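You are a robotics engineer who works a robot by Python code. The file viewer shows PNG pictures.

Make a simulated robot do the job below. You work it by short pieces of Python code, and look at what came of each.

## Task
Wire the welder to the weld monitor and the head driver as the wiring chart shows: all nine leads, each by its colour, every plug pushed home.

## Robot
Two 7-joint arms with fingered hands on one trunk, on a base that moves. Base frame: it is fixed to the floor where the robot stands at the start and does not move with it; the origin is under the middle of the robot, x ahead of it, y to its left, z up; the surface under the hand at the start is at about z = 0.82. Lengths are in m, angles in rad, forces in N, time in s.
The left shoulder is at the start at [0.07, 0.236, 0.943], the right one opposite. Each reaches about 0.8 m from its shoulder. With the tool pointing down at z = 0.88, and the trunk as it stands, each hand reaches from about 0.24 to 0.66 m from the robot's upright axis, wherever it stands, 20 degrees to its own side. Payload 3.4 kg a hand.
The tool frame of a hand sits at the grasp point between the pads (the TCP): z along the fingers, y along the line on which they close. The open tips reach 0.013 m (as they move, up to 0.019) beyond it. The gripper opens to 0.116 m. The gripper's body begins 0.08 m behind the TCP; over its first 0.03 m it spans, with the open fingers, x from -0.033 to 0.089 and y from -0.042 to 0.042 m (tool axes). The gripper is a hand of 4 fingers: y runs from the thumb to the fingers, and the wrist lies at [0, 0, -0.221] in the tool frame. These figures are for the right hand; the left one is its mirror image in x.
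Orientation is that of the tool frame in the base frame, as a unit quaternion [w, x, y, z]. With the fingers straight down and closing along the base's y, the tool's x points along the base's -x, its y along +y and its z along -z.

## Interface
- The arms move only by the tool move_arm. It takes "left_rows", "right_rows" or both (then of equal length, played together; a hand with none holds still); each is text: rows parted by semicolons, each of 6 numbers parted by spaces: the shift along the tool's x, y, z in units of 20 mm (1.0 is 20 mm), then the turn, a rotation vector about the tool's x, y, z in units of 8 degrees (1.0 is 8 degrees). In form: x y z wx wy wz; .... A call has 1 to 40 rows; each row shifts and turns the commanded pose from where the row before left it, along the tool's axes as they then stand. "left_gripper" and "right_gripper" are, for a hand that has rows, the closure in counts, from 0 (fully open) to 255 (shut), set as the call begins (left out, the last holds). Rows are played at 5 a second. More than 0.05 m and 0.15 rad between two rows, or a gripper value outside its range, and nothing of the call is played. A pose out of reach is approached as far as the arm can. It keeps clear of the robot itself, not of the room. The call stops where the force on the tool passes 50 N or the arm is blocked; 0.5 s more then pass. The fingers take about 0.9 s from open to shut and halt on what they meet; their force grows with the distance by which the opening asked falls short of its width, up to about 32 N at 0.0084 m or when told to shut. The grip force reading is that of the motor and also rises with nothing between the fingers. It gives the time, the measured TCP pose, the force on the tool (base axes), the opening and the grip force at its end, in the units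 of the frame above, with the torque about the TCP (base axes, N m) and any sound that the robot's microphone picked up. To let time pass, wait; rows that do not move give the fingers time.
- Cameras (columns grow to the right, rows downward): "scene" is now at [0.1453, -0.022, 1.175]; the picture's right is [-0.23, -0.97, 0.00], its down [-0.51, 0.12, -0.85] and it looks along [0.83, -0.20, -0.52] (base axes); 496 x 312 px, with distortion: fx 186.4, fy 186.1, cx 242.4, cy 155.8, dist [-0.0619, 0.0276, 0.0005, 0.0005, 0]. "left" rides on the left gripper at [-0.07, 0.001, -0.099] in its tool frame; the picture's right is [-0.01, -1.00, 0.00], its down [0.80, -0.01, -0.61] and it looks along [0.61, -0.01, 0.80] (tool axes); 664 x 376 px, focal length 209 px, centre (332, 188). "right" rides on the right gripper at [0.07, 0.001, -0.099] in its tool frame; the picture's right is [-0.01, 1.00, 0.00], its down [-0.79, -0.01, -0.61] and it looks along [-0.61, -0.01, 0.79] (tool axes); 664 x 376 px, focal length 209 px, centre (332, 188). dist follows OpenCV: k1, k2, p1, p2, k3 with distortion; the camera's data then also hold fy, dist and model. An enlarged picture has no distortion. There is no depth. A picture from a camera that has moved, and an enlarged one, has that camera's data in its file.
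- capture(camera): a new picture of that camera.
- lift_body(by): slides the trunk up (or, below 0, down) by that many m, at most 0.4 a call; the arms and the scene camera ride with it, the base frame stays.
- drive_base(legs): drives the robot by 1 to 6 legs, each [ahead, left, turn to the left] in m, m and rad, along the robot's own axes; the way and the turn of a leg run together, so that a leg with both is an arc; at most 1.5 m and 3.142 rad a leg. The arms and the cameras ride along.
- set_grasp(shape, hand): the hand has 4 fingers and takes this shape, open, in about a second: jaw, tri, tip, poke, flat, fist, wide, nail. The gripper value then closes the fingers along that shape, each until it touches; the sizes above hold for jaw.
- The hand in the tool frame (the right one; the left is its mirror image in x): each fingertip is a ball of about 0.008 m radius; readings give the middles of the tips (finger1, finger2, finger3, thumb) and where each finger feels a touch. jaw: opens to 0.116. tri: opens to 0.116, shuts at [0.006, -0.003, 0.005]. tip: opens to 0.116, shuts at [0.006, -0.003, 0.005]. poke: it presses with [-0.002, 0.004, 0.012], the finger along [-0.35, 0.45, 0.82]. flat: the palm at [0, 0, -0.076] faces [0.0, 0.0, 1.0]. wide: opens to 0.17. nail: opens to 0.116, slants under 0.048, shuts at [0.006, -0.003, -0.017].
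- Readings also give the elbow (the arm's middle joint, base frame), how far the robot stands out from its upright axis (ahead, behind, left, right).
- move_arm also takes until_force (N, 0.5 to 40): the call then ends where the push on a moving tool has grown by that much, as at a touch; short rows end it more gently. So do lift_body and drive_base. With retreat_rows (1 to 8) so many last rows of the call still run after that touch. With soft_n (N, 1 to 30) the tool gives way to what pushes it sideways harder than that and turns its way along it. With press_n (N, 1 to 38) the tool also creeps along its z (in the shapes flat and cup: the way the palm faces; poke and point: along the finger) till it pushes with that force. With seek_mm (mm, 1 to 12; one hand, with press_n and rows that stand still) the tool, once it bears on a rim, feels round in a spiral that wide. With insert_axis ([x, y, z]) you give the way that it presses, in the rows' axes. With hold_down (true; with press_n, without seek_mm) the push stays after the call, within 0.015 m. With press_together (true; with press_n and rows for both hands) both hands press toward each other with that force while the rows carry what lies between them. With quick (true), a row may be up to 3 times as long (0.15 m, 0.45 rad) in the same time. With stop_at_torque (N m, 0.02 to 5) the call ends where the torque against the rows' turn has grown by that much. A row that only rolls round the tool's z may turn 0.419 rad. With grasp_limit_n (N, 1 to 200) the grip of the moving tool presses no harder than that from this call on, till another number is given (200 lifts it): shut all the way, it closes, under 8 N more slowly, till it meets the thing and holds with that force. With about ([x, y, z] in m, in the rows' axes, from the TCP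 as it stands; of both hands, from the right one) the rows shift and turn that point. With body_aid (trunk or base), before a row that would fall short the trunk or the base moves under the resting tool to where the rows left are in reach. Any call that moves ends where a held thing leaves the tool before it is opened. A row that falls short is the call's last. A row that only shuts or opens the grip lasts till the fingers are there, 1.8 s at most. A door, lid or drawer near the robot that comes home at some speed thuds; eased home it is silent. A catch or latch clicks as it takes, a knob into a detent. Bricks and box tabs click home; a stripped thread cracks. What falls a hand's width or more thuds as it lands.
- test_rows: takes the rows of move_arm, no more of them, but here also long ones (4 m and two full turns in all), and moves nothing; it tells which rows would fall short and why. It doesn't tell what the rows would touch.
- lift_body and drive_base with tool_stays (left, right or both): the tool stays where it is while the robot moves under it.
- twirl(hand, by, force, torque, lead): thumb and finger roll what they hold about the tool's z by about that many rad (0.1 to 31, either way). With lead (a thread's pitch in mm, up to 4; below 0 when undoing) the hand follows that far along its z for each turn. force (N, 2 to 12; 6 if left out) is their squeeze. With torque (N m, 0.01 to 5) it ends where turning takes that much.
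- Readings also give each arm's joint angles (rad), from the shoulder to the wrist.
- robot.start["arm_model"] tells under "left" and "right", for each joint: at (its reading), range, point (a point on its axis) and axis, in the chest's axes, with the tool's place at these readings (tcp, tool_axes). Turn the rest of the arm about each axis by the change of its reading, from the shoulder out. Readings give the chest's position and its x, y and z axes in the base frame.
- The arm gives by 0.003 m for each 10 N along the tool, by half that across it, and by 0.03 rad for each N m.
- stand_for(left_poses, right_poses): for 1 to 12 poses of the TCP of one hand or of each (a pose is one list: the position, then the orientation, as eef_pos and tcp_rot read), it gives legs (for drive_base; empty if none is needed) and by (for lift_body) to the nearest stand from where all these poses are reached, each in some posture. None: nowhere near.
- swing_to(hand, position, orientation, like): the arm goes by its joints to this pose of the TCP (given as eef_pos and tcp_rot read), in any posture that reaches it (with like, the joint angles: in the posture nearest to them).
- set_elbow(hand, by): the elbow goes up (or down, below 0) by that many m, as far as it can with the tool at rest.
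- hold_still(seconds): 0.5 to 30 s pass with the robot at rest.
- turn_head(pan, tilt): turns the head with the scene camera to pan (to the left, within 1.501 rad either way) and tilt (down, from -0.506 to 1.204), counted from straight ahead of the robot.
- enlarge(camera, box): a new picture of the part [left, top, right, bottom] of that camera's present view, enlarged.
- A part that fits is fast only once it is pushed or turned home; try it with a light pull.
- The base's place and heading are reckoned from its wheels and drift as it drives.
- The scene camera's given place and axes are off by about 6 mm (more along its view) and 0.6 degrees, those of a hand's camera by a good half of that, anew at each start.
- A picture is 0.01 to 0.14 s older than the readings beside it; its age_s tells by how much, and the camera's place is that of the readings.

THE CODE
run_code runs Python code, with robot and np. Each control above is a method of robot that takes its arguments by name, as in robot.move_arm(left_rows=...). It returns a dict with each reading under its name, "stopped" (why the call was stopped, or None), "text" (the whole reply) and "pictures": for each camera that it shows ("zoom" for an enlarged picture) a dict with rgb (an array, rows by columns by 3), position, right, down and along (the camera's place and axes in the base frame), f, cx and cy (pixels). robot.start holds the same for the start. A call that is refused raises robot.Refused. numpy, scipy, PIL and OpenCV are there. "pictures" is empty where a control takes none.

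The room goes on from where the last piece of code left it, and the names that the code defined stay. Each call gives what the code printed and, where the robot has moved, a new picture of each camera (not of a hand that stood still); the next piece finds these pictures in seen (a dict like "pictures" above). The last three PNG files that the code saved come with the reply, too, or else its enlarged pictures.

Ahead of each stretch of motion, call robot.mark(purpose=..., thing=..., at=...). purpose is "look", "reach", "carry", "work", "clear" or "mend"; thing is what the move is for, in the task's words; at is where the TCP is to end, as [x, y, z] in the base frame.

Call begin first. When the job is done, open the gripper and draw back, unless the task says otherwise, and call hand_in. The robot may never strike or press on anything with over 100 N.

Request:
begin()

```text
The code runs in /workdir/runs/start0.
clock: 0.0
left_eef_pos: [0.4233, 0.1756, 1.0181]
left_tcp_rot: [-0.001, 0.0, 1.0, 0.0]
left_contact_force: [0.1, 0.5, -0.3]
left_torque: [-0.02, 0.01, -0.02]
left_width: 0.1158
left_finger_force: 0.0
left_shape: jaw
left_fingertips: [[-0.0188, 0.0658, 0.0044], [0.0185, 0.0659, 0.0051], [0.0188, -0.0657, 0.005], [-0.0191, -0.0661, 0.0046]]
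left_joint angles: [2.293, 0.654, -1.595, 1.485, -1.0, 2.011, -0.616]
left_elbow: [0.2433, 0.3817, 1.0996]
right_eef_pos: [0.4274, -0.1945, 1.0521]
right_tcp_rot: [-0.001, 0.0, 1.0, 0.0]
right_contact_force: [0.6, -0.1, -0.1]
right_torque: [0.0, 0.01, 0.0]
right_width: 0.1159
right_finger_force: 0.0
right_shape: jaw
right_fingertips: [[0.0189, 0.0662, 0.0047], [-0.0189, 0.0666, 0.005], [-0.0192, -0.0664, 0.0051], [0.0193, -0.0665, 0.0044]]
right_joint angles: [2.48, 0.613, -1.812, 1.354, -0.894, 2.011, 2.375]
right_elbow: [0.2255, -0.3704, 1.1296]
trunk travel left (down, up): [-0.45, 0.49]
robot x, y, heading: [0.0035, 0.0018, 0.003]
stands out: [0.519, 0.263, 0.445, 0.442]
chest position: [0.0023, 0.0008, 0.9416]
chest axes: [[1.0, 0.0, -0.0026], [0.0, 1.0, 0.0], [0.0026, 0.0, 1.0]]
head pan, tilt: [-0.234, 0.546]
at 0 s; pictures: scene, right, left
```

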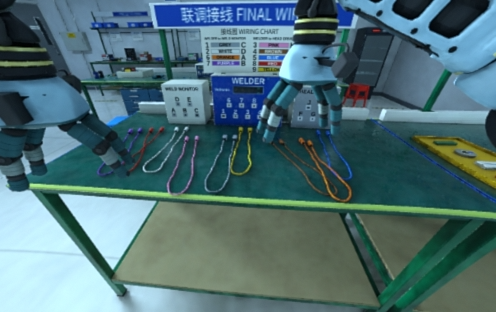

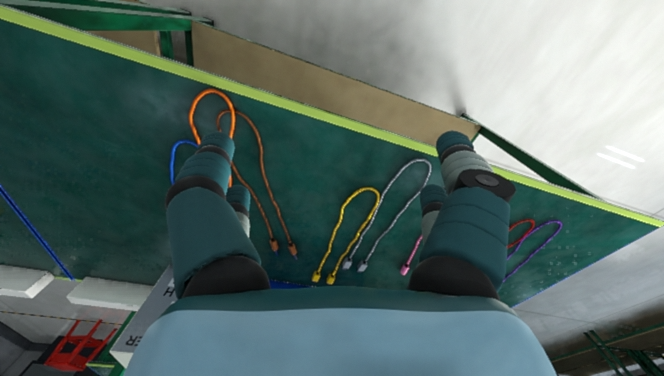

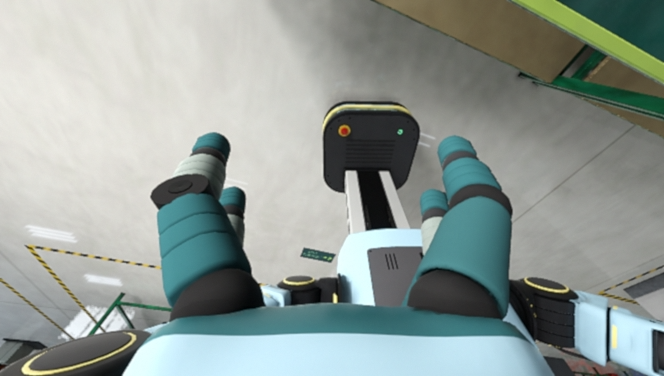

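```python
import numpy as np, cv2
from PIL import Image
print(robot.start.keys())
for k,v in robot.start['pictures'].items():
    print(k,{a:(b if a!='rgb' else b.shape) for a,b in v.items()})
print(robot.start['arm_model'])
r=robot.enlarge(camera='scene',box=[185,20,305,80])
Image.fromarray(r['pictures']['zoom']['rgb']).save('z1.png')
print({a:(b if a!='rgb' else b.shape) for a,b in r['pictures']['zoom'].items()})
r=robot.enlarge(camera='scene',box=[150,65,270,140])
Image.fromarray(r['pictures']['zoom']['rgb']).save('z2.png')
r=robot.enlarge(camera='scene',box=[80,100,380,220])
Image.fromarray(r['pictures']['zoom']['rgb']).save('z3.png')
```

```text
dict_keys(['stopped', 'text', 'clock', 'left_eef_pos', 'left_tcp_rot', 'left_contact_force', 'left_torque', 'left_width', 'left_finger_force', 'left_shape', 'left_fingertips', 'left_joint angles', 'left_elbow', 'right_eef_pos', 'right_tcp_rot', 'right_contact_force', 'right_torque', 'right_width', 'right_finger_force', 'right_shape', 'right_fingertips', 'right_joint angles', 'right_elbow', 'trunk travel left (down, up)', 'robot x, y, heading', 'stands out', 'chest position', 'chest axes', 'head pan, tilt', 'pictures', 'arm_model'])
scene {'position': array([ 0.1453, -0.022 ,  1.175 ]), 'right': array([-2.323e-01, -9.726e-01,  6.000e-04]), 'down': array([-0.5072,  0.1207, -0.8533]), 'along': array([ 0.8299, -0.1985, -0.5214]), 'f': 186.4, 'cx': 242.4, 'cy': 155.8, 'fy': 186.1, 'dist': array([-0.0619,  0.0276,  0.0005,  0.0005,  0.    ]), 'model': 'radial', 'age_s': 0.039, 'rgb': (312, 496, 3)}
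right {'position': array([ 0.3572, -0.1912,  1.1509]), 'right': array([ 8.7e-03,  1.0e+00, -3.0e-04]), 'down': array([ 0.7953, -0.0067,  0.6061]), 'along': array([ 0.6061, -0.0055, -0.7953]), 'f': 209.1, 'cx': 332.0, 'cy': 188.0, 'age_s': 0.036, 'rgb': (376, 664, 3)}
left {'position': array([0.4934, 0.1762, 1.1166]), 'right': array([ 8.2e-03, -1.0e+00, -4.0e-04]), 'down': array([-0.7949, -0.0068,  0.6067]), 'along': array([-0.6067, -0.0046, -0.7949]), 'f': 209.1, 'cx': 332.0, 'cy': 188.0, 'age_s': 0.051, 'rgb': (376, 664, 3)}
{'left': {'at': [2.29319, 0.65415, -1.5961, 1.48562, -0.99938, 2.01044, -0.61558], 'range': [[-1.15192, 2.96706], [-0.40143, 2.56563], [-2.56563, 2.56563], [0.03491, 2.51327], [-2.86234, 2.86234], [-2.00713, 2.00713], [-3.00197, 3.00197]], 'point': [[0.0676, 0.1692, 0.0003], [0.0676, 0.2361, 0.0003], [0.1163, 0.286, 0.0434], [0.2436, 0.3798, 0.1552], [0.31, 0.3274, 0.2108], [0.4175, 0.1749, 0.2991], [0.4177, 0.1749, 0.2441]], 'axis': [[0.0, -1.0, 0.0], [-0.6631, 0.0, 0.7485], [-0.594, -0.6084, -0.5262], [0.6514, 0.02, -0.7585], [-0.5208, 0.7387, -0.4278], [0.8164, 0.5775, 0.0034], [-0.0042, 0.0, 1.0]], 'slides': [False, False, False, False, False, False, False], 'tcp': [0.4184, 0.1749, 0.0777], 'tool_axes': [[-1.0, -0.0001, -0.0042], [-0.0001, 1.0, 0.0], [0.0042, 0.0, -1.0]]}, 'right': {'at': [2.48064, 0.61226, -1.8113, 1.35368, -0.89396, 2.01044, 2.37592], 'range': [[-1.15192, 2.96706], [-0.40143, 2.56563], [-2.56563, 2.56563], [0.03491, 2.51327], [-2.86234, 2.86234], [-2.00713, 2.00713], [-3.00197, 3.00197]], 'point': [[0.0676, -0.1692, 0.0003], [0.0676, -0.2361, 0.0003], [0.1087, -0.2832, 0.0534], [0.2197, -0.3705, 0.1858], [0.2912, -0.3281, 0.2437], [0.4203, -0.1935, 0.332], [0.4205, -0.1935, 0.277]], 'axis': [[0.0, -1.0, 0.0], [0.7909, 0.0, -0.6119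], [0.5007, -0.5747, 0.6473], [-0.6844, 0.1949, 0.7025], [0.6253, 0.6523, 0.4282], [-0.7209, 0.693, -0.003], [0.0042, 0.0, -1.0]], 'slides': [False, False, False, False, False, False, False], 'tcp': [0.4212, -0.1935, 0.1106], 'tool_axes': [[-1.0, 0.0, -0.0042], [0.0, 1.0, 0.0], [0.0042, 0.0, -1.0]]}}
{'position': array([ 0.1453, -0.022 ,  1.175 ]), 'right': array([-2.323e-01, -9.726e-01,  6.000e-04]), 'down': array([-0.5072,  0.1207, -0.8533]), 'along': array([ 0.8299, -0.1985, -0.5214]), 'f': 747.4, 'cx': 237.4, 'cy': 590.9, 'age_s': 0.039, 'rgb': (312, 496, 3)}
at 0 s; pictures: z1.png, z2.png, z3.png
```

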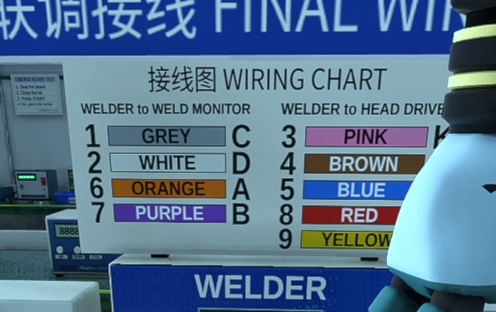

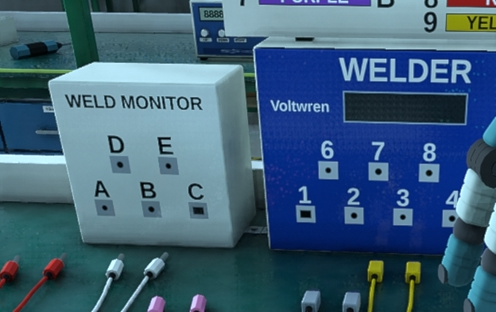

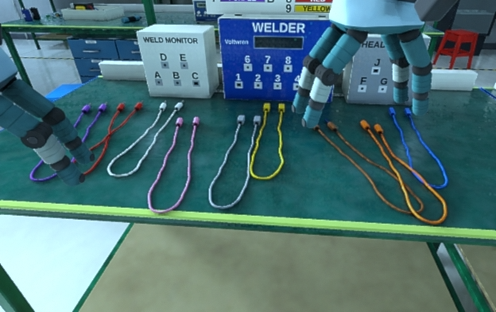

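```python
def zoom(cam,box,name=None,scale=2):
    r=robot.enlarge(camera=cam,box=box)
    p=r['pictures']['zoom']
    if name:
        im=Image.fromarray(p['rgb'])
        im=im.resize((im.width*scale,im.height*scale),Image.LANCZOS)
        im.save(name)
    return p
Z={}
Z['a']=zoom('scene',[120,112,200,162],'z1.png')
Z['b']=zoom('scene',[190,85,270,150],'z2.png')
Z['c']=zoom('scene',[260,90,350,160],'z3.png')
```

```text
at 0 s; pictures: z1.png, z2.png, z3.png
```

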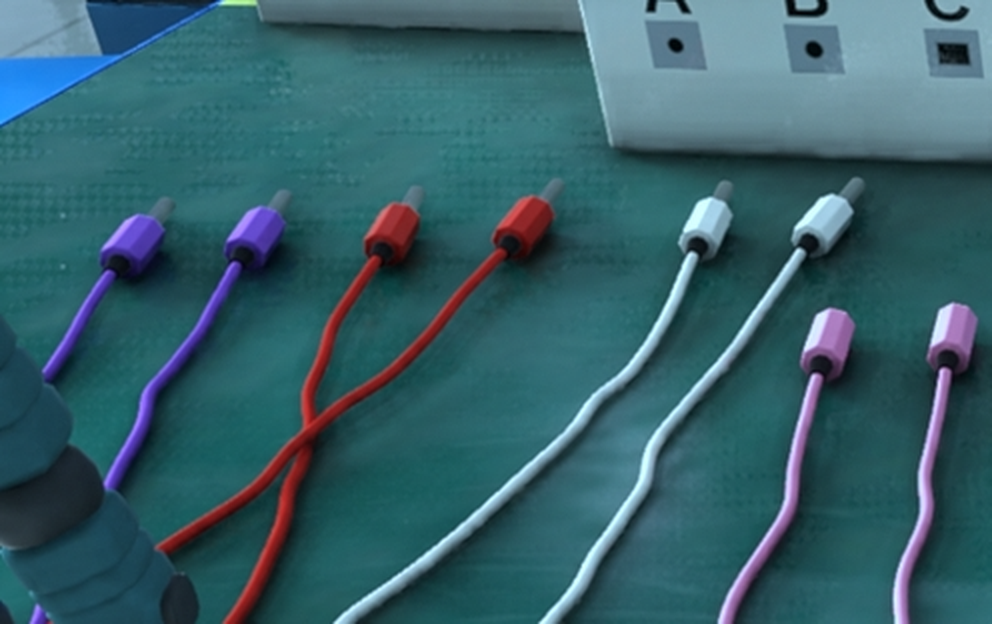

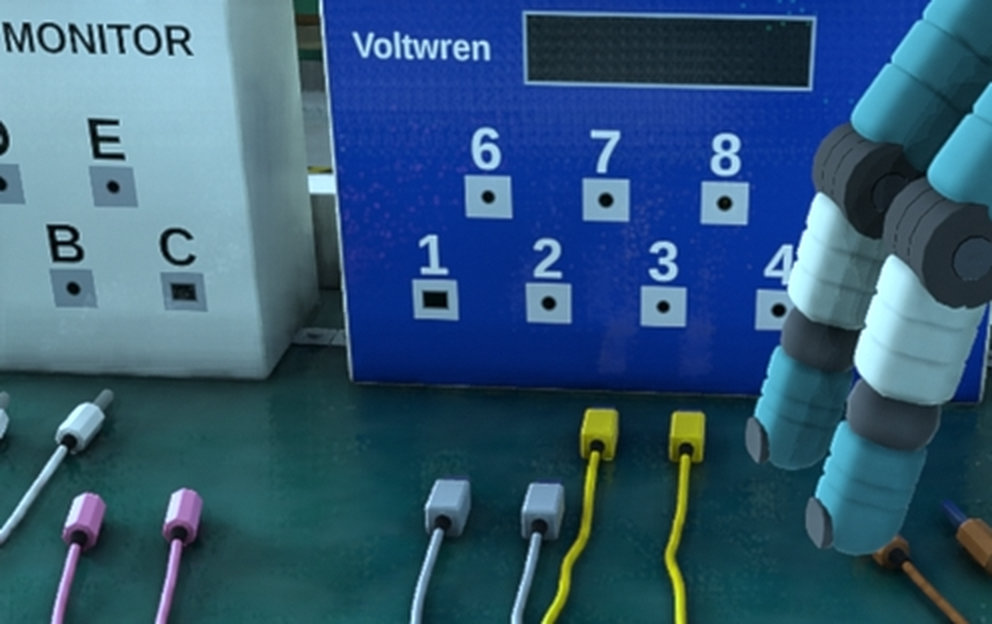

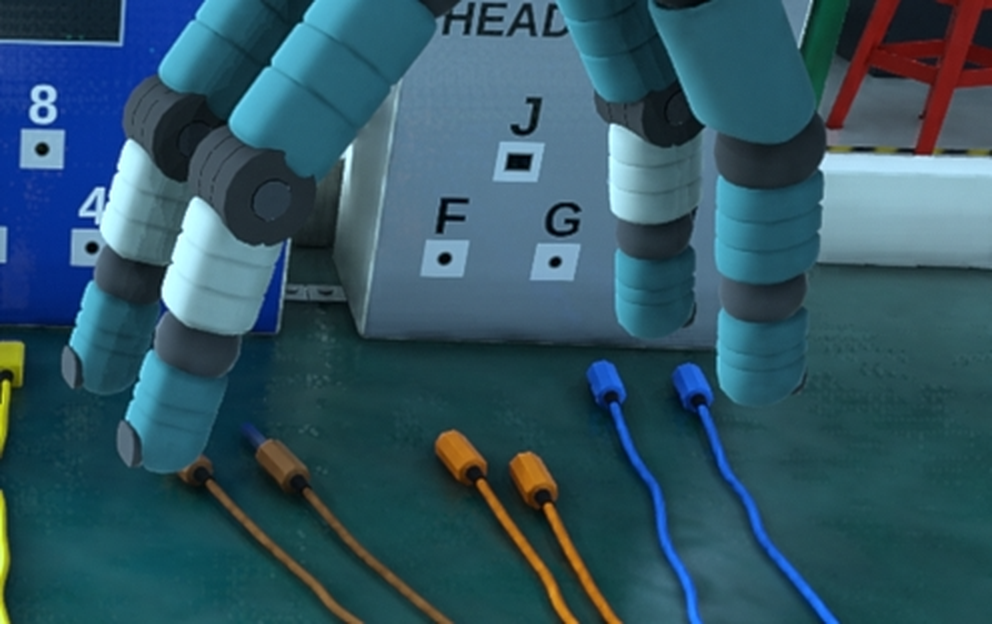

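```python
def ray(p,u,v):
    if 'dist' in p and p.get('dist') is not None:
        K=np.array([[p['f'],0,p['cx']],[0,p.get('fy',p['f']),p['cy']],[0,0,1]])
        xy=cv2.undistortPoints(np.array([[[u,v]]],float),K,np.array(p['dist']))[0,0]
    else:
        xy=np.array([(u-p['cx'])/p['f'],(v-p['cy'])/p.get('fy',p['f'])])
    d=xy[0]*np.array(p['right'])+xy[1]*np.array(p['down'])+np.array(p['along'])
    return np.array(p['position']),d/np.linalg.norm(d)
def onz(p,u,v,z):
    o,d=ray(p,u,v); return o+d*(z-o[2])/d[2]
def proj(p,X):
    X=np.asarray(X,float)-p['position']
    c=np.array([X@p['right'],X@p['down'],X@p['along']])
    x,y=c[0]/c[2],c[1]/c[2]
    if p.get('dist') is not None:
        k1,k2,p1,p2,k3=p['dist']; r2=x*x+y*y; k=1+k1*r2+k2*r2*r2+k3*r2**3
        x,y=x*k+2*p1*x*y+p2*(r2+2*x*x), y*k+p1*(r2+2*y*y)+2*p2*x*y
    return np.array([p['f']*x+p['cx'],p.get('fy',p['f'])*y+p['cy']])
def tri(obs):
    A=np.zeros((3,3));b=np.zeros(3)
    for p,u,v in obs:
        o,d=ray(p,u,v);M=np.eye(3)-np.outer(d,d);A+=M;b+=M@o
    X=np.linalg.solve(A,b)
    return X,[np.round(proj(p,X)-[u,v],1) for p,u,v in obs]
np.set_printoptions(precision=4,suppress=True,linewidth=160)
S0=robot.start['pictures']['scene'];R0=robot.start['pictures']['right'];L0=robot.start['pictures']['left']
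for n,(u,v) in dict(edgeL=(32,185),e2=(150,194),e3=(300,203),e4=(490,214)).items(): print(n,onz(S0,u,v,.82))
for n,(u,v) in dict(e1=(5,8),e2=(300,104),e3=(655,222)).items(): print(n,onz(R0,u,v,.82))
print('welder L',onz(Z['b'],352/2,381/2,.82),'R',onz(Z['b'],980/2,403/2,.82))
print('mon L',onz(Z['a'],612/2,148/2,.82),'R',onz(Z['b'],265/2,379/2,.82))
print('drv L',onz(Z['c'],362/2,336/2,.82),'R',onz(Z['c'],715/2,349/2,.82))
for n,(k,u,v) in dict(pu1=('a',133,243),pu2=('a',255,237),r1=('a',392,230),r2=('a',524,224),w1=('a',706,226),w2=('a',824,223),pk1=('a',828,340),pk2=('a',952,337),g1=('b',448,505),g2=('b',542,508),y1=('b',599,432),y2=('b',686,434),br2=('c',281,463),o1=('c',460,455),o2=('c',533,477),b1=('c',605,382),b2=('c',692,386)).items():
    print(n,onz(Z[k],u/2,v/2,.828))
Z['r1']=zoom('right',[250,220,430,300],'z1.png')
Z['r2']=zoom('right',[150,80,450,290],'z2.png')
Image.fromarray(S0['rgb']).resize((1488,936),Image.LANCZOS).save('z3.png')
```

```text
edgeL [0.6936 0.4932 0.82  ]
e2 [0.5722 0.1388 0.82  ]
e3 [ 0.4467 -0.248   0.82  ]
e4 [ 0.3051 -0.6826  0.82  ]
e1 [ 0.334  -0.5842  0.82  ]
e2 [ 0.4481 -0.2408  0.82  ]
e3 [0.7126 0.5388 0.82  ]
welder L [ 1.0391 -0.091   0.82  ] R [ 0.9332 -0.406   0.82  ]
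mon L [1.1162 0.1394 0.82  ] R [ 1.0527 -0.0459  0.82  ]
drv L [ 0.9183 -0.4506  0.82  ] R [ 0.8562 -0.6325  0.82  ]
pu1 [1.0332 0.3045 0.828 ]
pu2 [1.0286 0.2604 0.828 ]
r1 [1.0236 0.2103 0.828 ]
r2 [1.018  0.1612 0.828 ]
w1 [0.9995 0.092  0.828 ]
w2 [0.9919 0.0473 0.828 ]
pk1 [0.8852 0.0439 0.828 ]
pk2 [0.8775 0.0015 0.828 ]
g1 [ 0.8603 -0.1156  0.828 ]
g2 [ 0.8475 -0.1562  0.828 ]
y1 [ 0.9244 -0.2003  0.828 ]
y2 [ 0.9122 -0.2412  0.828 ]
br2 [ 0.7686 -0.3352  0.828 ]
o1 [ 0.7567 -0.4212  0.828 ]
o2 [ 0.7285 -0.4428  0.828 ]
b1 [ 0.8154 -0.5361  0.828 ]
b2 [ 0.8006 -0.5769  0.828 ]
at 0 s; pictures: z1.png, z2.png, z3.png
```

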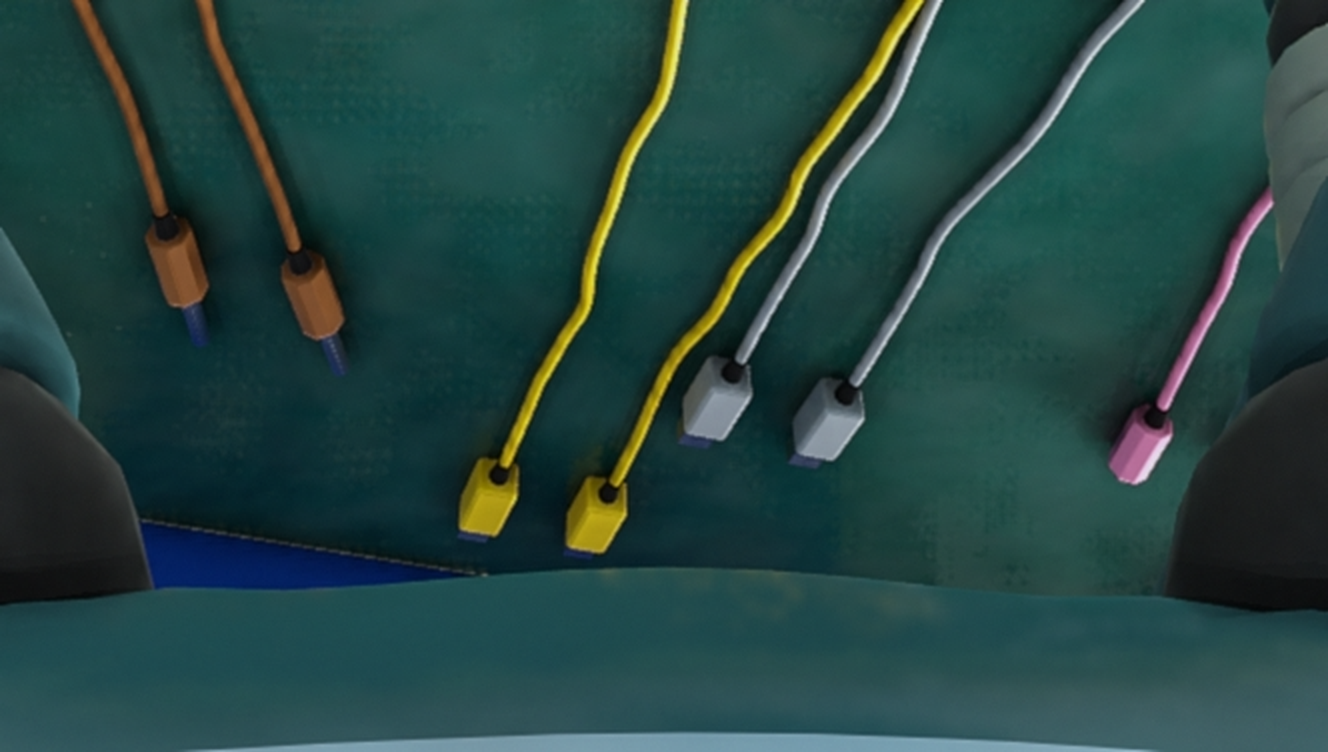

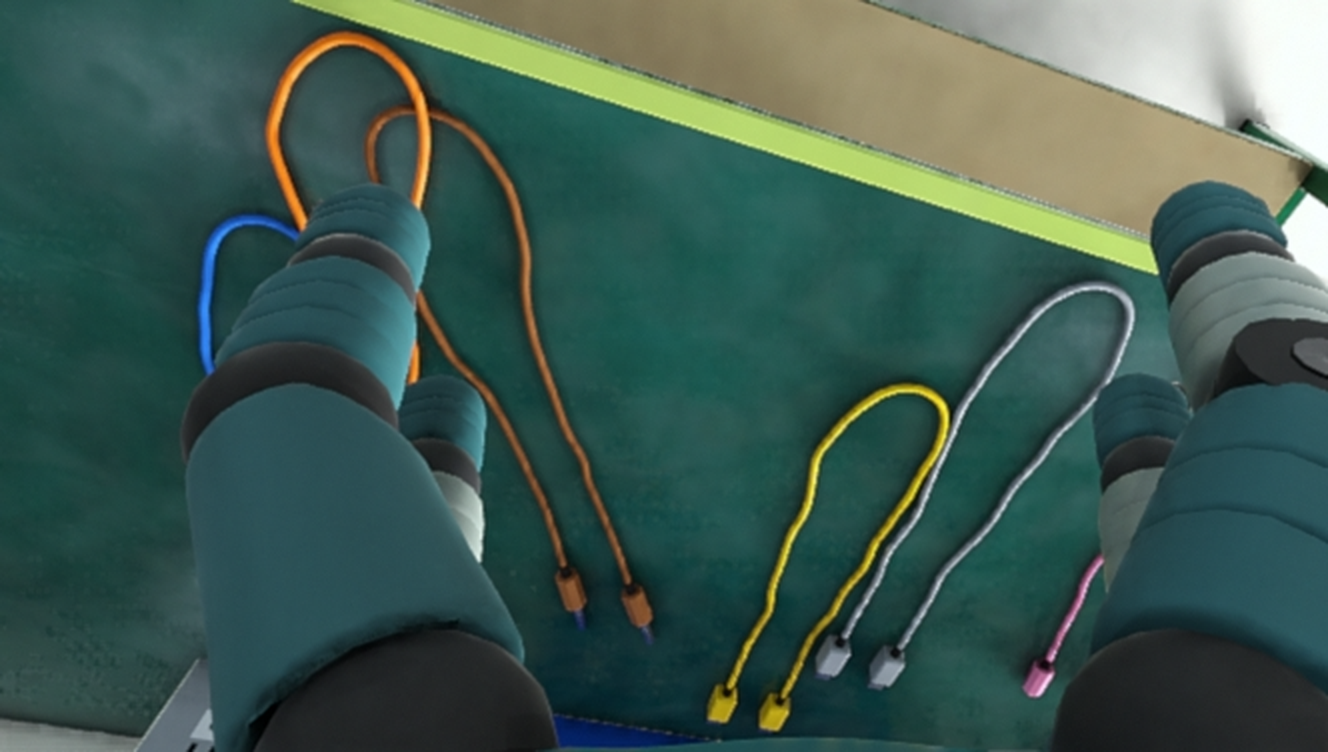

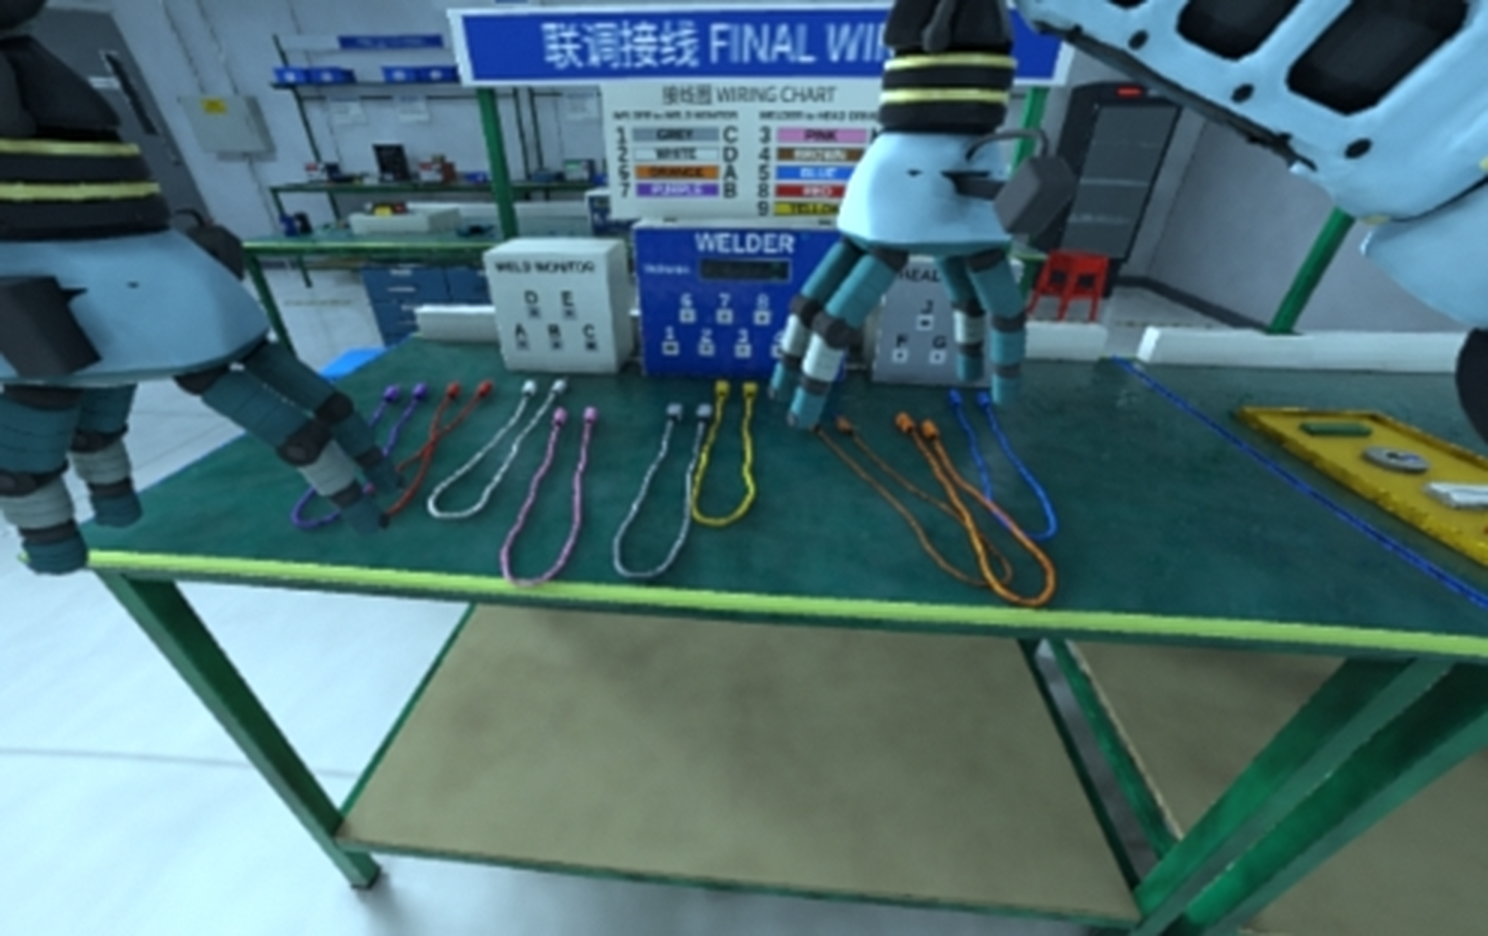

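```python
Z['l1']=zoom('left',[270,80,470,290],'z1.png')
Z['l2']=zoom('left',[440,0,664,130],'z2.png')
Z['s1']=zoom('scene',[0,170,200,312],'z3.png')
th=np.radians(-18.3); N=np.array([np.cos(th),np.sin(th),0]);T=np.array([-np.sin(th),np.cos(th),0])
def nt(X): return np.array([X@N,X@T,X[2]])
for z in (0,.1,.2,.3):
    print(z,'base front',onz(L0,372,102,z),'sides',onz(L0,324,130,z),onz(L0,419,130,z))
for z in (0,.1,.15,.2,.25,.3):
    print(z,'shelf',nt(onz(S0,345/3,828/3,z)),nt(onz(S0,1135/3,905/3,z)),nt(onz(R0,195,22,z)),nt(onz(R0,462,120,z)))
print('foot',nt(onz(S0,365/3,885/3,0)))
```

```text
0 base front [ 0.196  -0.0302  0.    ] sides [0.0453 0.2174 0.    ] [ 0.0497 -0.3092  0.    ]
0.1 base front [ 0.2226 -0.0117  0.1   ] sides [0.0854 0.2137 0.1   ] [ 0.0894 -0.2657  0.1   ]
0.2 base front [0.2493 0.0067 0.2   ] sides [0.1256 0.21   0.2   ] [ 0.1292 -0.2223  0.2   ]
0.3 base front [0.2759 0.0252 0.3   ] sides [0.1657 0.2063 0.3   ] [ 0.1689 -0.1788  0.3   ]
0 shelf [0.6218 0.8293 0.    ] [ 0.6233 -0.6682  0.    ] [ 0.5582 -0.6392  0.    ] [0.5625 0.7399 0.    ]
0.1 shelf [0.5812 0.7608 0.1   ] [ 0.5826 -0.6092  0.1   ] [ 0.5444 -0.5897  0.1   ] [0.5483 0.6695 0.1   ]
0.15 shelf [0.5609 0.7266 0.15  ] [ 0.5623 -0.5797  0.15  ] [ 0.5375 -0.565   0.15  ] [0.5412 0.6344 0.15  ]
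0.2 shelf [0.5406 0.6924 0.2   ] [ 0.5419 -0.5502  0.2   ] [ 0.5306 -0.5402  0.2   ] [0.5341 0.5992 0.2   ]
0.25 shelf [0.5203 0.6581 0.25  ] [ 0.5215 -0.5207  0.25  ] [ 0.5237 -0.5155  0.25  ] [0.527  0.5641 0.25  ]
0.3 shelf [0.5    0.6239 0.3   ] [ 0.5012 -0.4913  0.3   ] [ 0.5168 -0.4907  0.3   ] [0.5199 0.5289 0.3   ]
foot [0.5336 0.7268 0.    ]
at 0 s; pictures: z1.png, z2.png, z3.png
```

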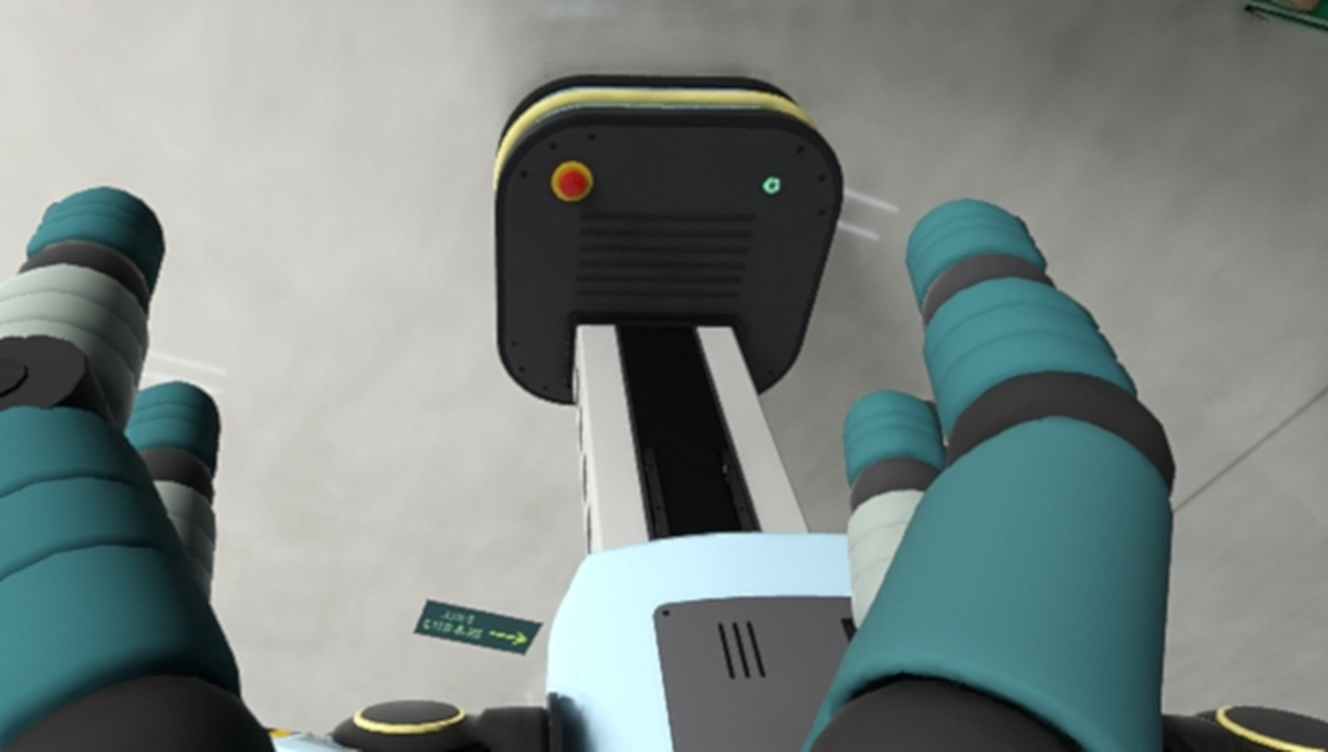

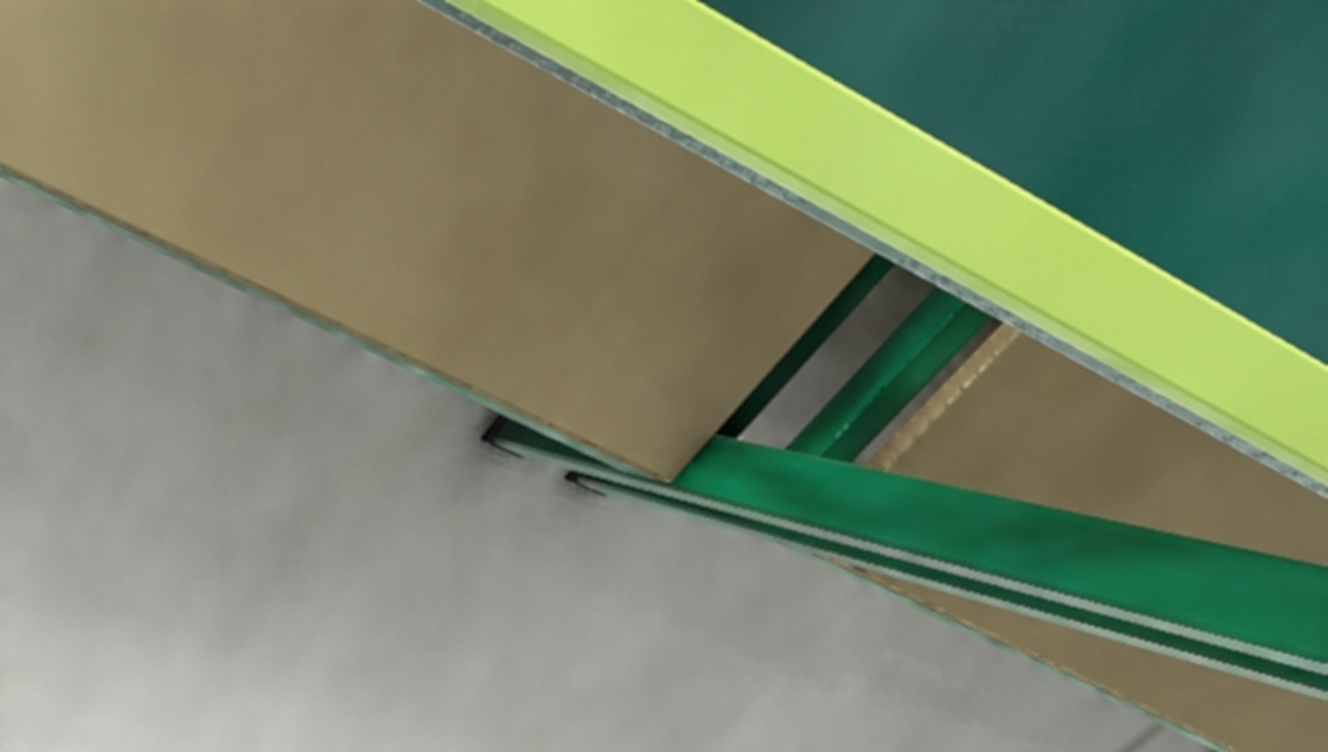

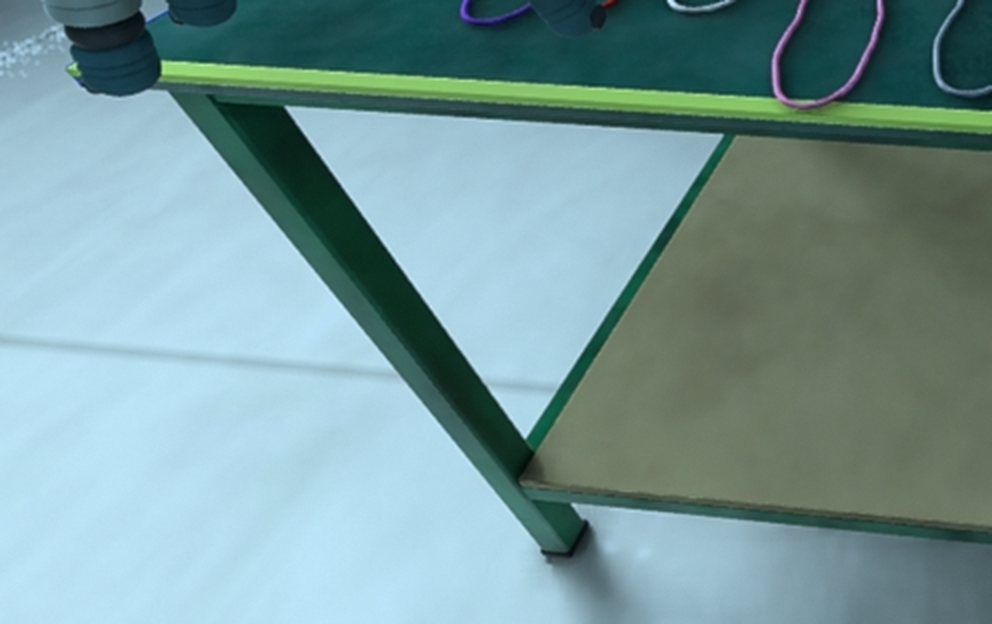

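```python
from scipy.spatial.transform import Rotation as Rot
from scipy.optimize import least_squares
p=Z['l1']
for z in (0.02,.05,.1,.15,.2,.23):
    print(z,'bottom',onz(p,660/2,75/2,z)[:2],'bumper',onz(p,660/2,95/2,z)[:2],'top',onz(p,660/2,112/2,z)[:2],'L',onz(p,497/2,200/2,z)[:2],'R',onz(p,842/2,190/2,z)[:2],'rear',onz(p,560/2,402/2,z)[:2])
AM=robot.start['arm_model']
def fk(hand,q,full=False):
    m=AM[hand];R=np.eye(3);t=np.zeros(3);pts=[]
    for i in range(7):
        a=np.array(m['axis'][i]);a=a/np.linalg.norm(a);pt=np.array(m['point'][i])
        pts.append(R@pt+t)
        Ri=Rot.from_rotvec(a*(q[i]-m['at'][i])).as_matrix()
        t=t+R@(pt-Ri@pt);R=R@Ri
    P=R@np.array(m['tcp'])+t;RR=R@np.array(m['tool_axes']).T
    return (P,RR,pts) if full else (P,RR)
def toolR(hand,tilt,yaw=0,roll=0):
    # camera on top; fingers point forward (yaw) and down; tilt from vertical, deg
    s,c=np.sin(np.radians(tilt)),np.cos(np.radians(tilt))
    z=np.array([s,0,-c]);x=np.array([c,0,s])*(1 if hand=='right' else -1)
    R=np.stack([x,np.cross(z,x),z],1)
    return Rot.from_euler('z',yaw,degrees=True).as_matrix()@Rot.from_euler('x',roll,degrees=True).as_matrix()@R
def ik(hand,P,R,q0,w=0.002):
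    rg=np.array(AM[hand]['range'])
    def f(q):
        p_,R_=fk(hand,q)
        return np.r_[p_-P,0.2*Rot.from_matrix(R_@R.T).as_rotvec(),w*(q-q0)]
    s=least_squares(f,np.clip(q0,rg[:,0]+.03,rg[:,1]-.03),bounds=(rg[:,0]+.02,rg[:,1]-.02))
    return s.x,np.linalg.norm(s.fun[:6])
qL=np.array(AM['left']['at'])
for tilt in (45,55,60):
  for dz in (-.1,-.2):
    out=[]
    for y in np.arange(-.2,.65,.1):
        q,e=ik('left',np.array([.735-.02,y,dz]),toolR('left',tilt),qL)
        out.append('%.1f:%.0f'%(y,e*1000))
    print(tilt,dz,out)
q,e=ik('left',np.array([.715,.2,-.15]),toolR('left',55),qL);print(q,e,fk('left',q,True)[2][3])
```

```text
0.02 bottom [ 0.2062 -0.0101] bumper [ 0.1791 -0.0133] top [ 0.1554 -0.016 ] L [0.0196 0.2208] R [ 0.0403 -0.3087] rear [-0.3788  0.1097]
0.05 bottom [ 0.2141 -0.005 ] bumper [ 0.1877 -0.0081] top [ 0.1647 -0.0107] L [0.0326 0.2196] R [ 0.0527 -0.2954] rear [-0.355   0.1115]
0.1 bottom [0.2272 0.0035] bumper [0.202  0.0006] top [ 0.1801 -0.002 ] L [0.0542 0.2175] R [ 0.0733 -0.2733] rear [-0.3152  0.1145]
0.15 bottom [0.2402 0.0119] bumper [0.2164 0.0092] top [0.1955 0.0068] L [0.0758 0.2155] R [ 0.094  -0.2512] rear [-0.2754  0.1176]
0.2 bottom [0.2533 0.0204] bumper [0.2307 0.0178] top [0.2109 0.0156] L [0.0974 0.2135] R [ 0.1146 -0.2291] rear [-0.2357  0.1206]
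0.23 bottom [0.2612 0.0255] bumper [0.2393 0.023 ] top [0.2201 0.0208] L [0.1104 0.2123] R [ 0.127  -0.2158] rear [-0.2118  0.1224]
45 -0.1 ['-0.2:67', '-0.1:15', '0.0:0', '0.1:0', '0.2:0', '0.3:0', '0.4:0', '0.5:0', '0.6:25']
45 -0.2 ['-0.2:68', '-0.1:15', '0.0:0', '0.1:0', '0.2:0', '0.3:0', '0.4:0', '0.5:0', '0.6:25']
55 -0.1 ['-0.2:56', '-0.1:1', '0.0:0', '0.1:0', '0.2:0', '0.3:0', '0.4:0', '0.5:0', '0.6:9']
55 -0.2 ['-0.2:60', '-0.1:3', '0.0:0', '0.1:0', '0.2:0', '0.3:0', '0.4:0', '0.5:0', '0.6:13']
60 -0.1 ['-0.2:51', '-0.1:0', '0.0:0', '0.1:0', '0.2:0', '0.3:0', '0.4:0', '0.5:0', '0.6:3']
60 -0.2 ['-0.2:57', '-0.1:0', '0.0:0', '0.1:0', '0.2:0', '0.3:0', '0.4:0', '0.5:0', '0.6:8']
[ 1.7067  0.6773 -1.8407  1.463  -2.3228  0.8212 -0.3813] 7.550381689777299e-05 [0.2969 0.386  0.0245]
at 0 s; pictures: none, as the robot has not moved
```

```python
ST=dict(robot.start)
def upd(r):
    for k,v in r.items():
        if k not in('pictures','text'): ST[k]=v
    return r
def leg_to(X,head):
    x,y,h=ST['robot x, y, heading'];ph=head-h
    d=np.array([[np.cos(h),np.sin(h)],[-np.sin(h),np.cos(h)]])@(np.array(X[:2])-[x,y])
    if abs(ph)>1e-4:
        a,b=np.sin(ph)/ph,(1-np.cos(ph))/ph
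        d=np.linalg.solve(np.array([[a,-b],[b,a]]),d)
    return [float(d[0]),float(d[1]),float(ph)]
goal=0.26*N+0.09*T
lg=leg_to(goal,th);print(lg)
robot.mark(purpose='reach',thing='the leads on the bench',at=list(map(float,goal+0.424*N-0.195*T+[0,0,1.16])))
upd(robot.lift_body(by=0.11))
r=upd(robot.drive_base(legs=[lg]));print(r['stopped'])
upd(robot.turn_head(pan=0.0,tilt=0.6))
r=upd(robot.set_grasp(shape='tip',hand='right'))
r=upd(robot.set_grasp(shape='tip',hand='left'));print(r['text'])
```

```text
[0.2690653628105137, 0.04496869826343393, -0.3223952531149623]
None
clock: 7.5
left_eef_pos: [0.729, 0.0346, 1.1279]
left_tcp_rot: [-0.001, 0.16, 0.987, 0.0]
left_contact_force: [0.1, -0.1, -0.2]
left_torque: [0.01, 0.04, 0.02]
left_width: 0.1158
left_finger_force: 0.1
left_shape: tip
left_fingertips: [[-0.0188, 0.0658, 0.0044], [0.0185, 0.0659, 0.0051], [0.0188, -0.0657, 0.005], [-0.0191, -0.0661, 0.0046]]
left_joint angles: [2.293, 0.653, -1.593, 1.485, -0.998, 2.012, -0.614]
left_elbow: [0.6257, 0.2852, 1.2062]
right_eef_pos: [0.6156, -0.3167, 1.1616]
right_tcp_rot: [0.0, 0.16, 0.987, 0.0]
right_contact_force: [0.4, 0.6, -0.7]
right_torque: [-0.03, 0.01, 0.02]
right_width: 0.1159
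right_finger_force: 0.1
right_shape: tip
right_fingertips: [[0.0189, 0.0662, 0.0047], [-0.0189, 0.0666, 0.005], [-0.0192, -0.0664, 0.0051], [0.0193, -0.0665, 0.0044]]
right_joint angles: [2.482, 0.611, -1.812, 1.349, -0.894, 2.012, 2.374]
right_elbow: [0.3675, -0.42, 1.2386]
trunk travel left (down, up): [-0.559, 0.381]
robot x, y, heading: [0.2743, 0.001, -0.317]
stands out: [0.519, 0.263, 0.445, 0.442]
chest position: [0.2746, 0.0006, 1.0524]
chest axes: [[0.9486, -0.3165, -0.0026], [0.3165, 0.9486, 0.0], [0.0024, -0.0008, 1.0]]
head pan, tilt: [0.0, 0.6]
at 7 s; pictures: scene, right, left
```

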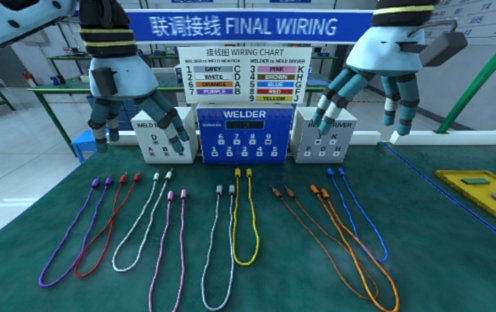

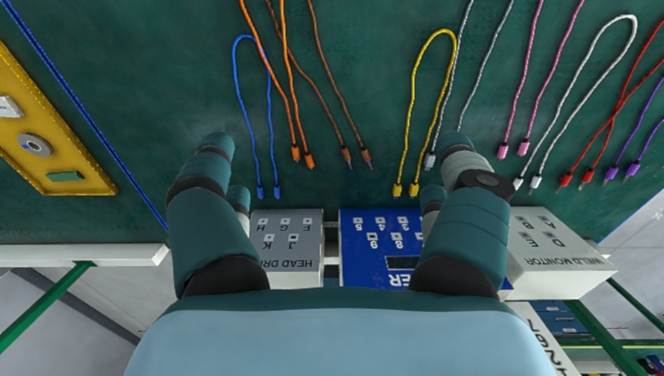

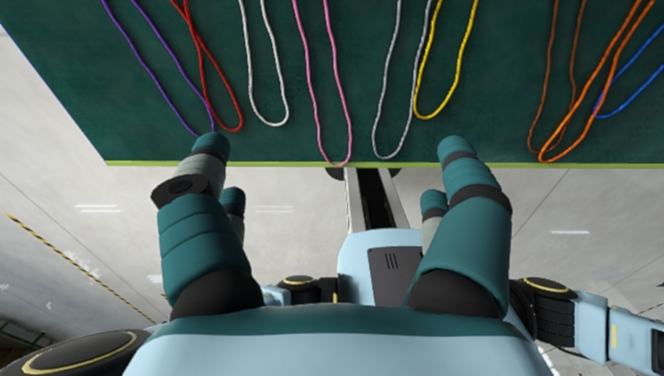

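```python
S1=seen['scene'];R1=seen['right'];L1=seen['left']
Z['ch']=zoom('scene',[175,40,315,112],'z1.png')
Z['w']=zoom('scene',[198,112,292,170],'z2.png')
Z['d']=zoom('scene',[285,112,365,170],'z3.png')
Z['m']=zoom('scene',[125,112,205,170])
Z['pl']=zoom('scene',[85,160,195,215])
Z['pm']=zoom('scene',[195,160,295,215])
Z['pr']=zoom('scene',[265,160,365,215])
Z['Rd']=zoom('right',[230,170,350,275])
Z['Rw']=zoom('right',[330,170,450,275])
Z['Rm']=zoom('right',[490,135,630,275])
Z['Rp']=zoom('right',[245,130,385,210])
Z['Ry']=zoom('right',[370,130,470,210])
def save(p,name,scale=2):
    im=Image.fromarray(p['rgb']);im.resize((int(im.width*scale),int(im.height*scale)),Image.LANCZOS).save(name)
```

```text
at 7 s; pictures: z1.png, z2.png, z3.png
```

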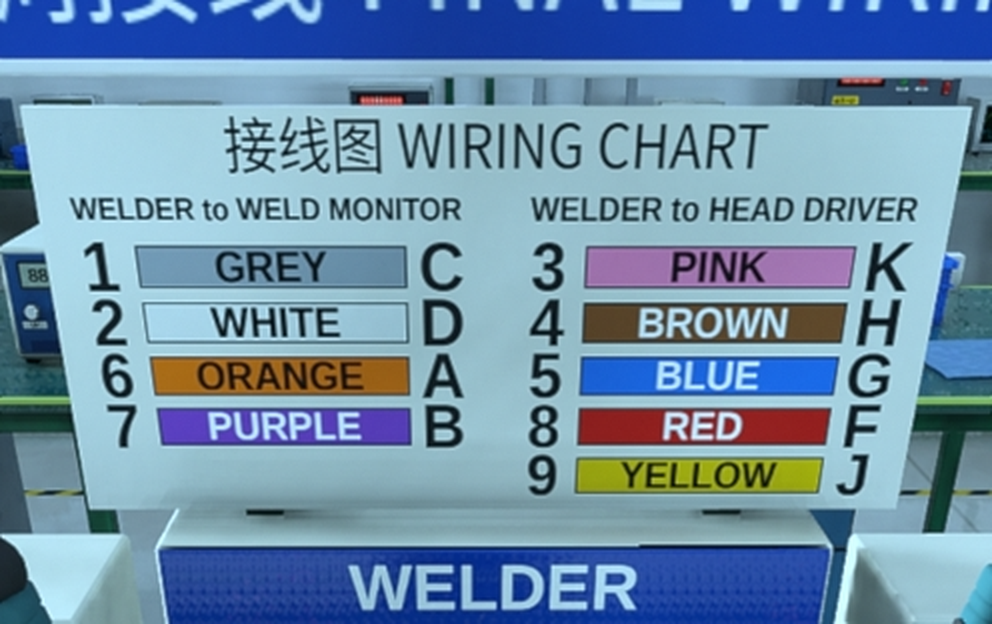

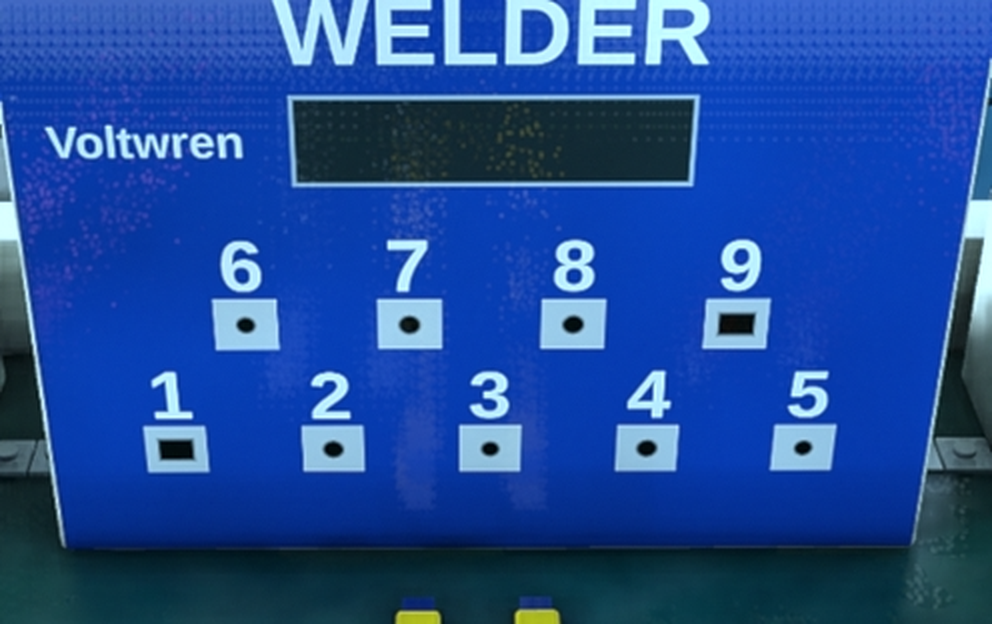

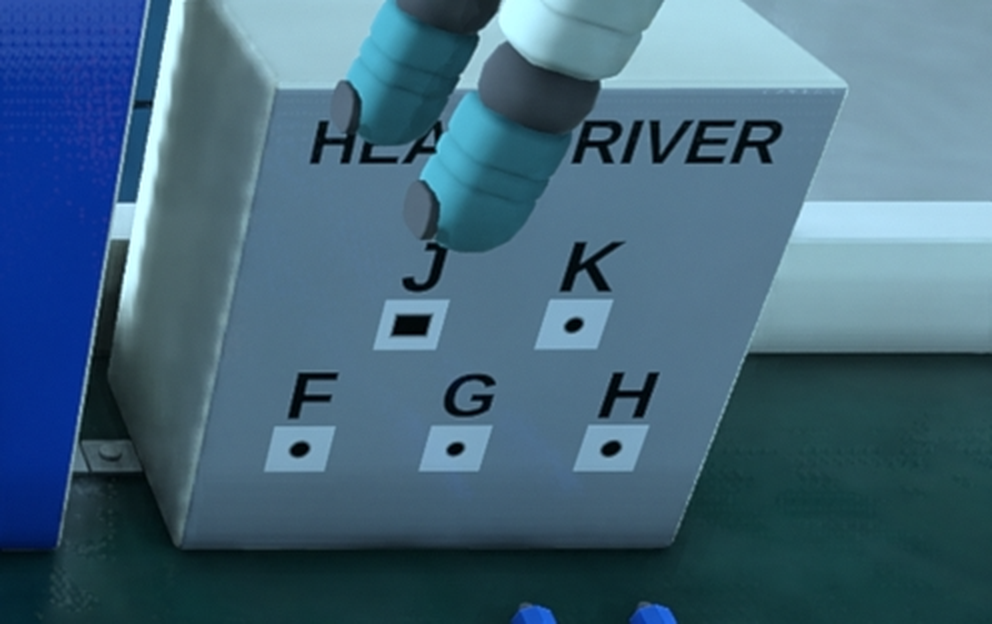

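```python
save(Z['m'],'z1.png');save(Z['pl'],'z2.png');save(Z['pm'],'z3.png')
```

```text
at 7 s; pictures: z1.png, z2.png, z3.png
```

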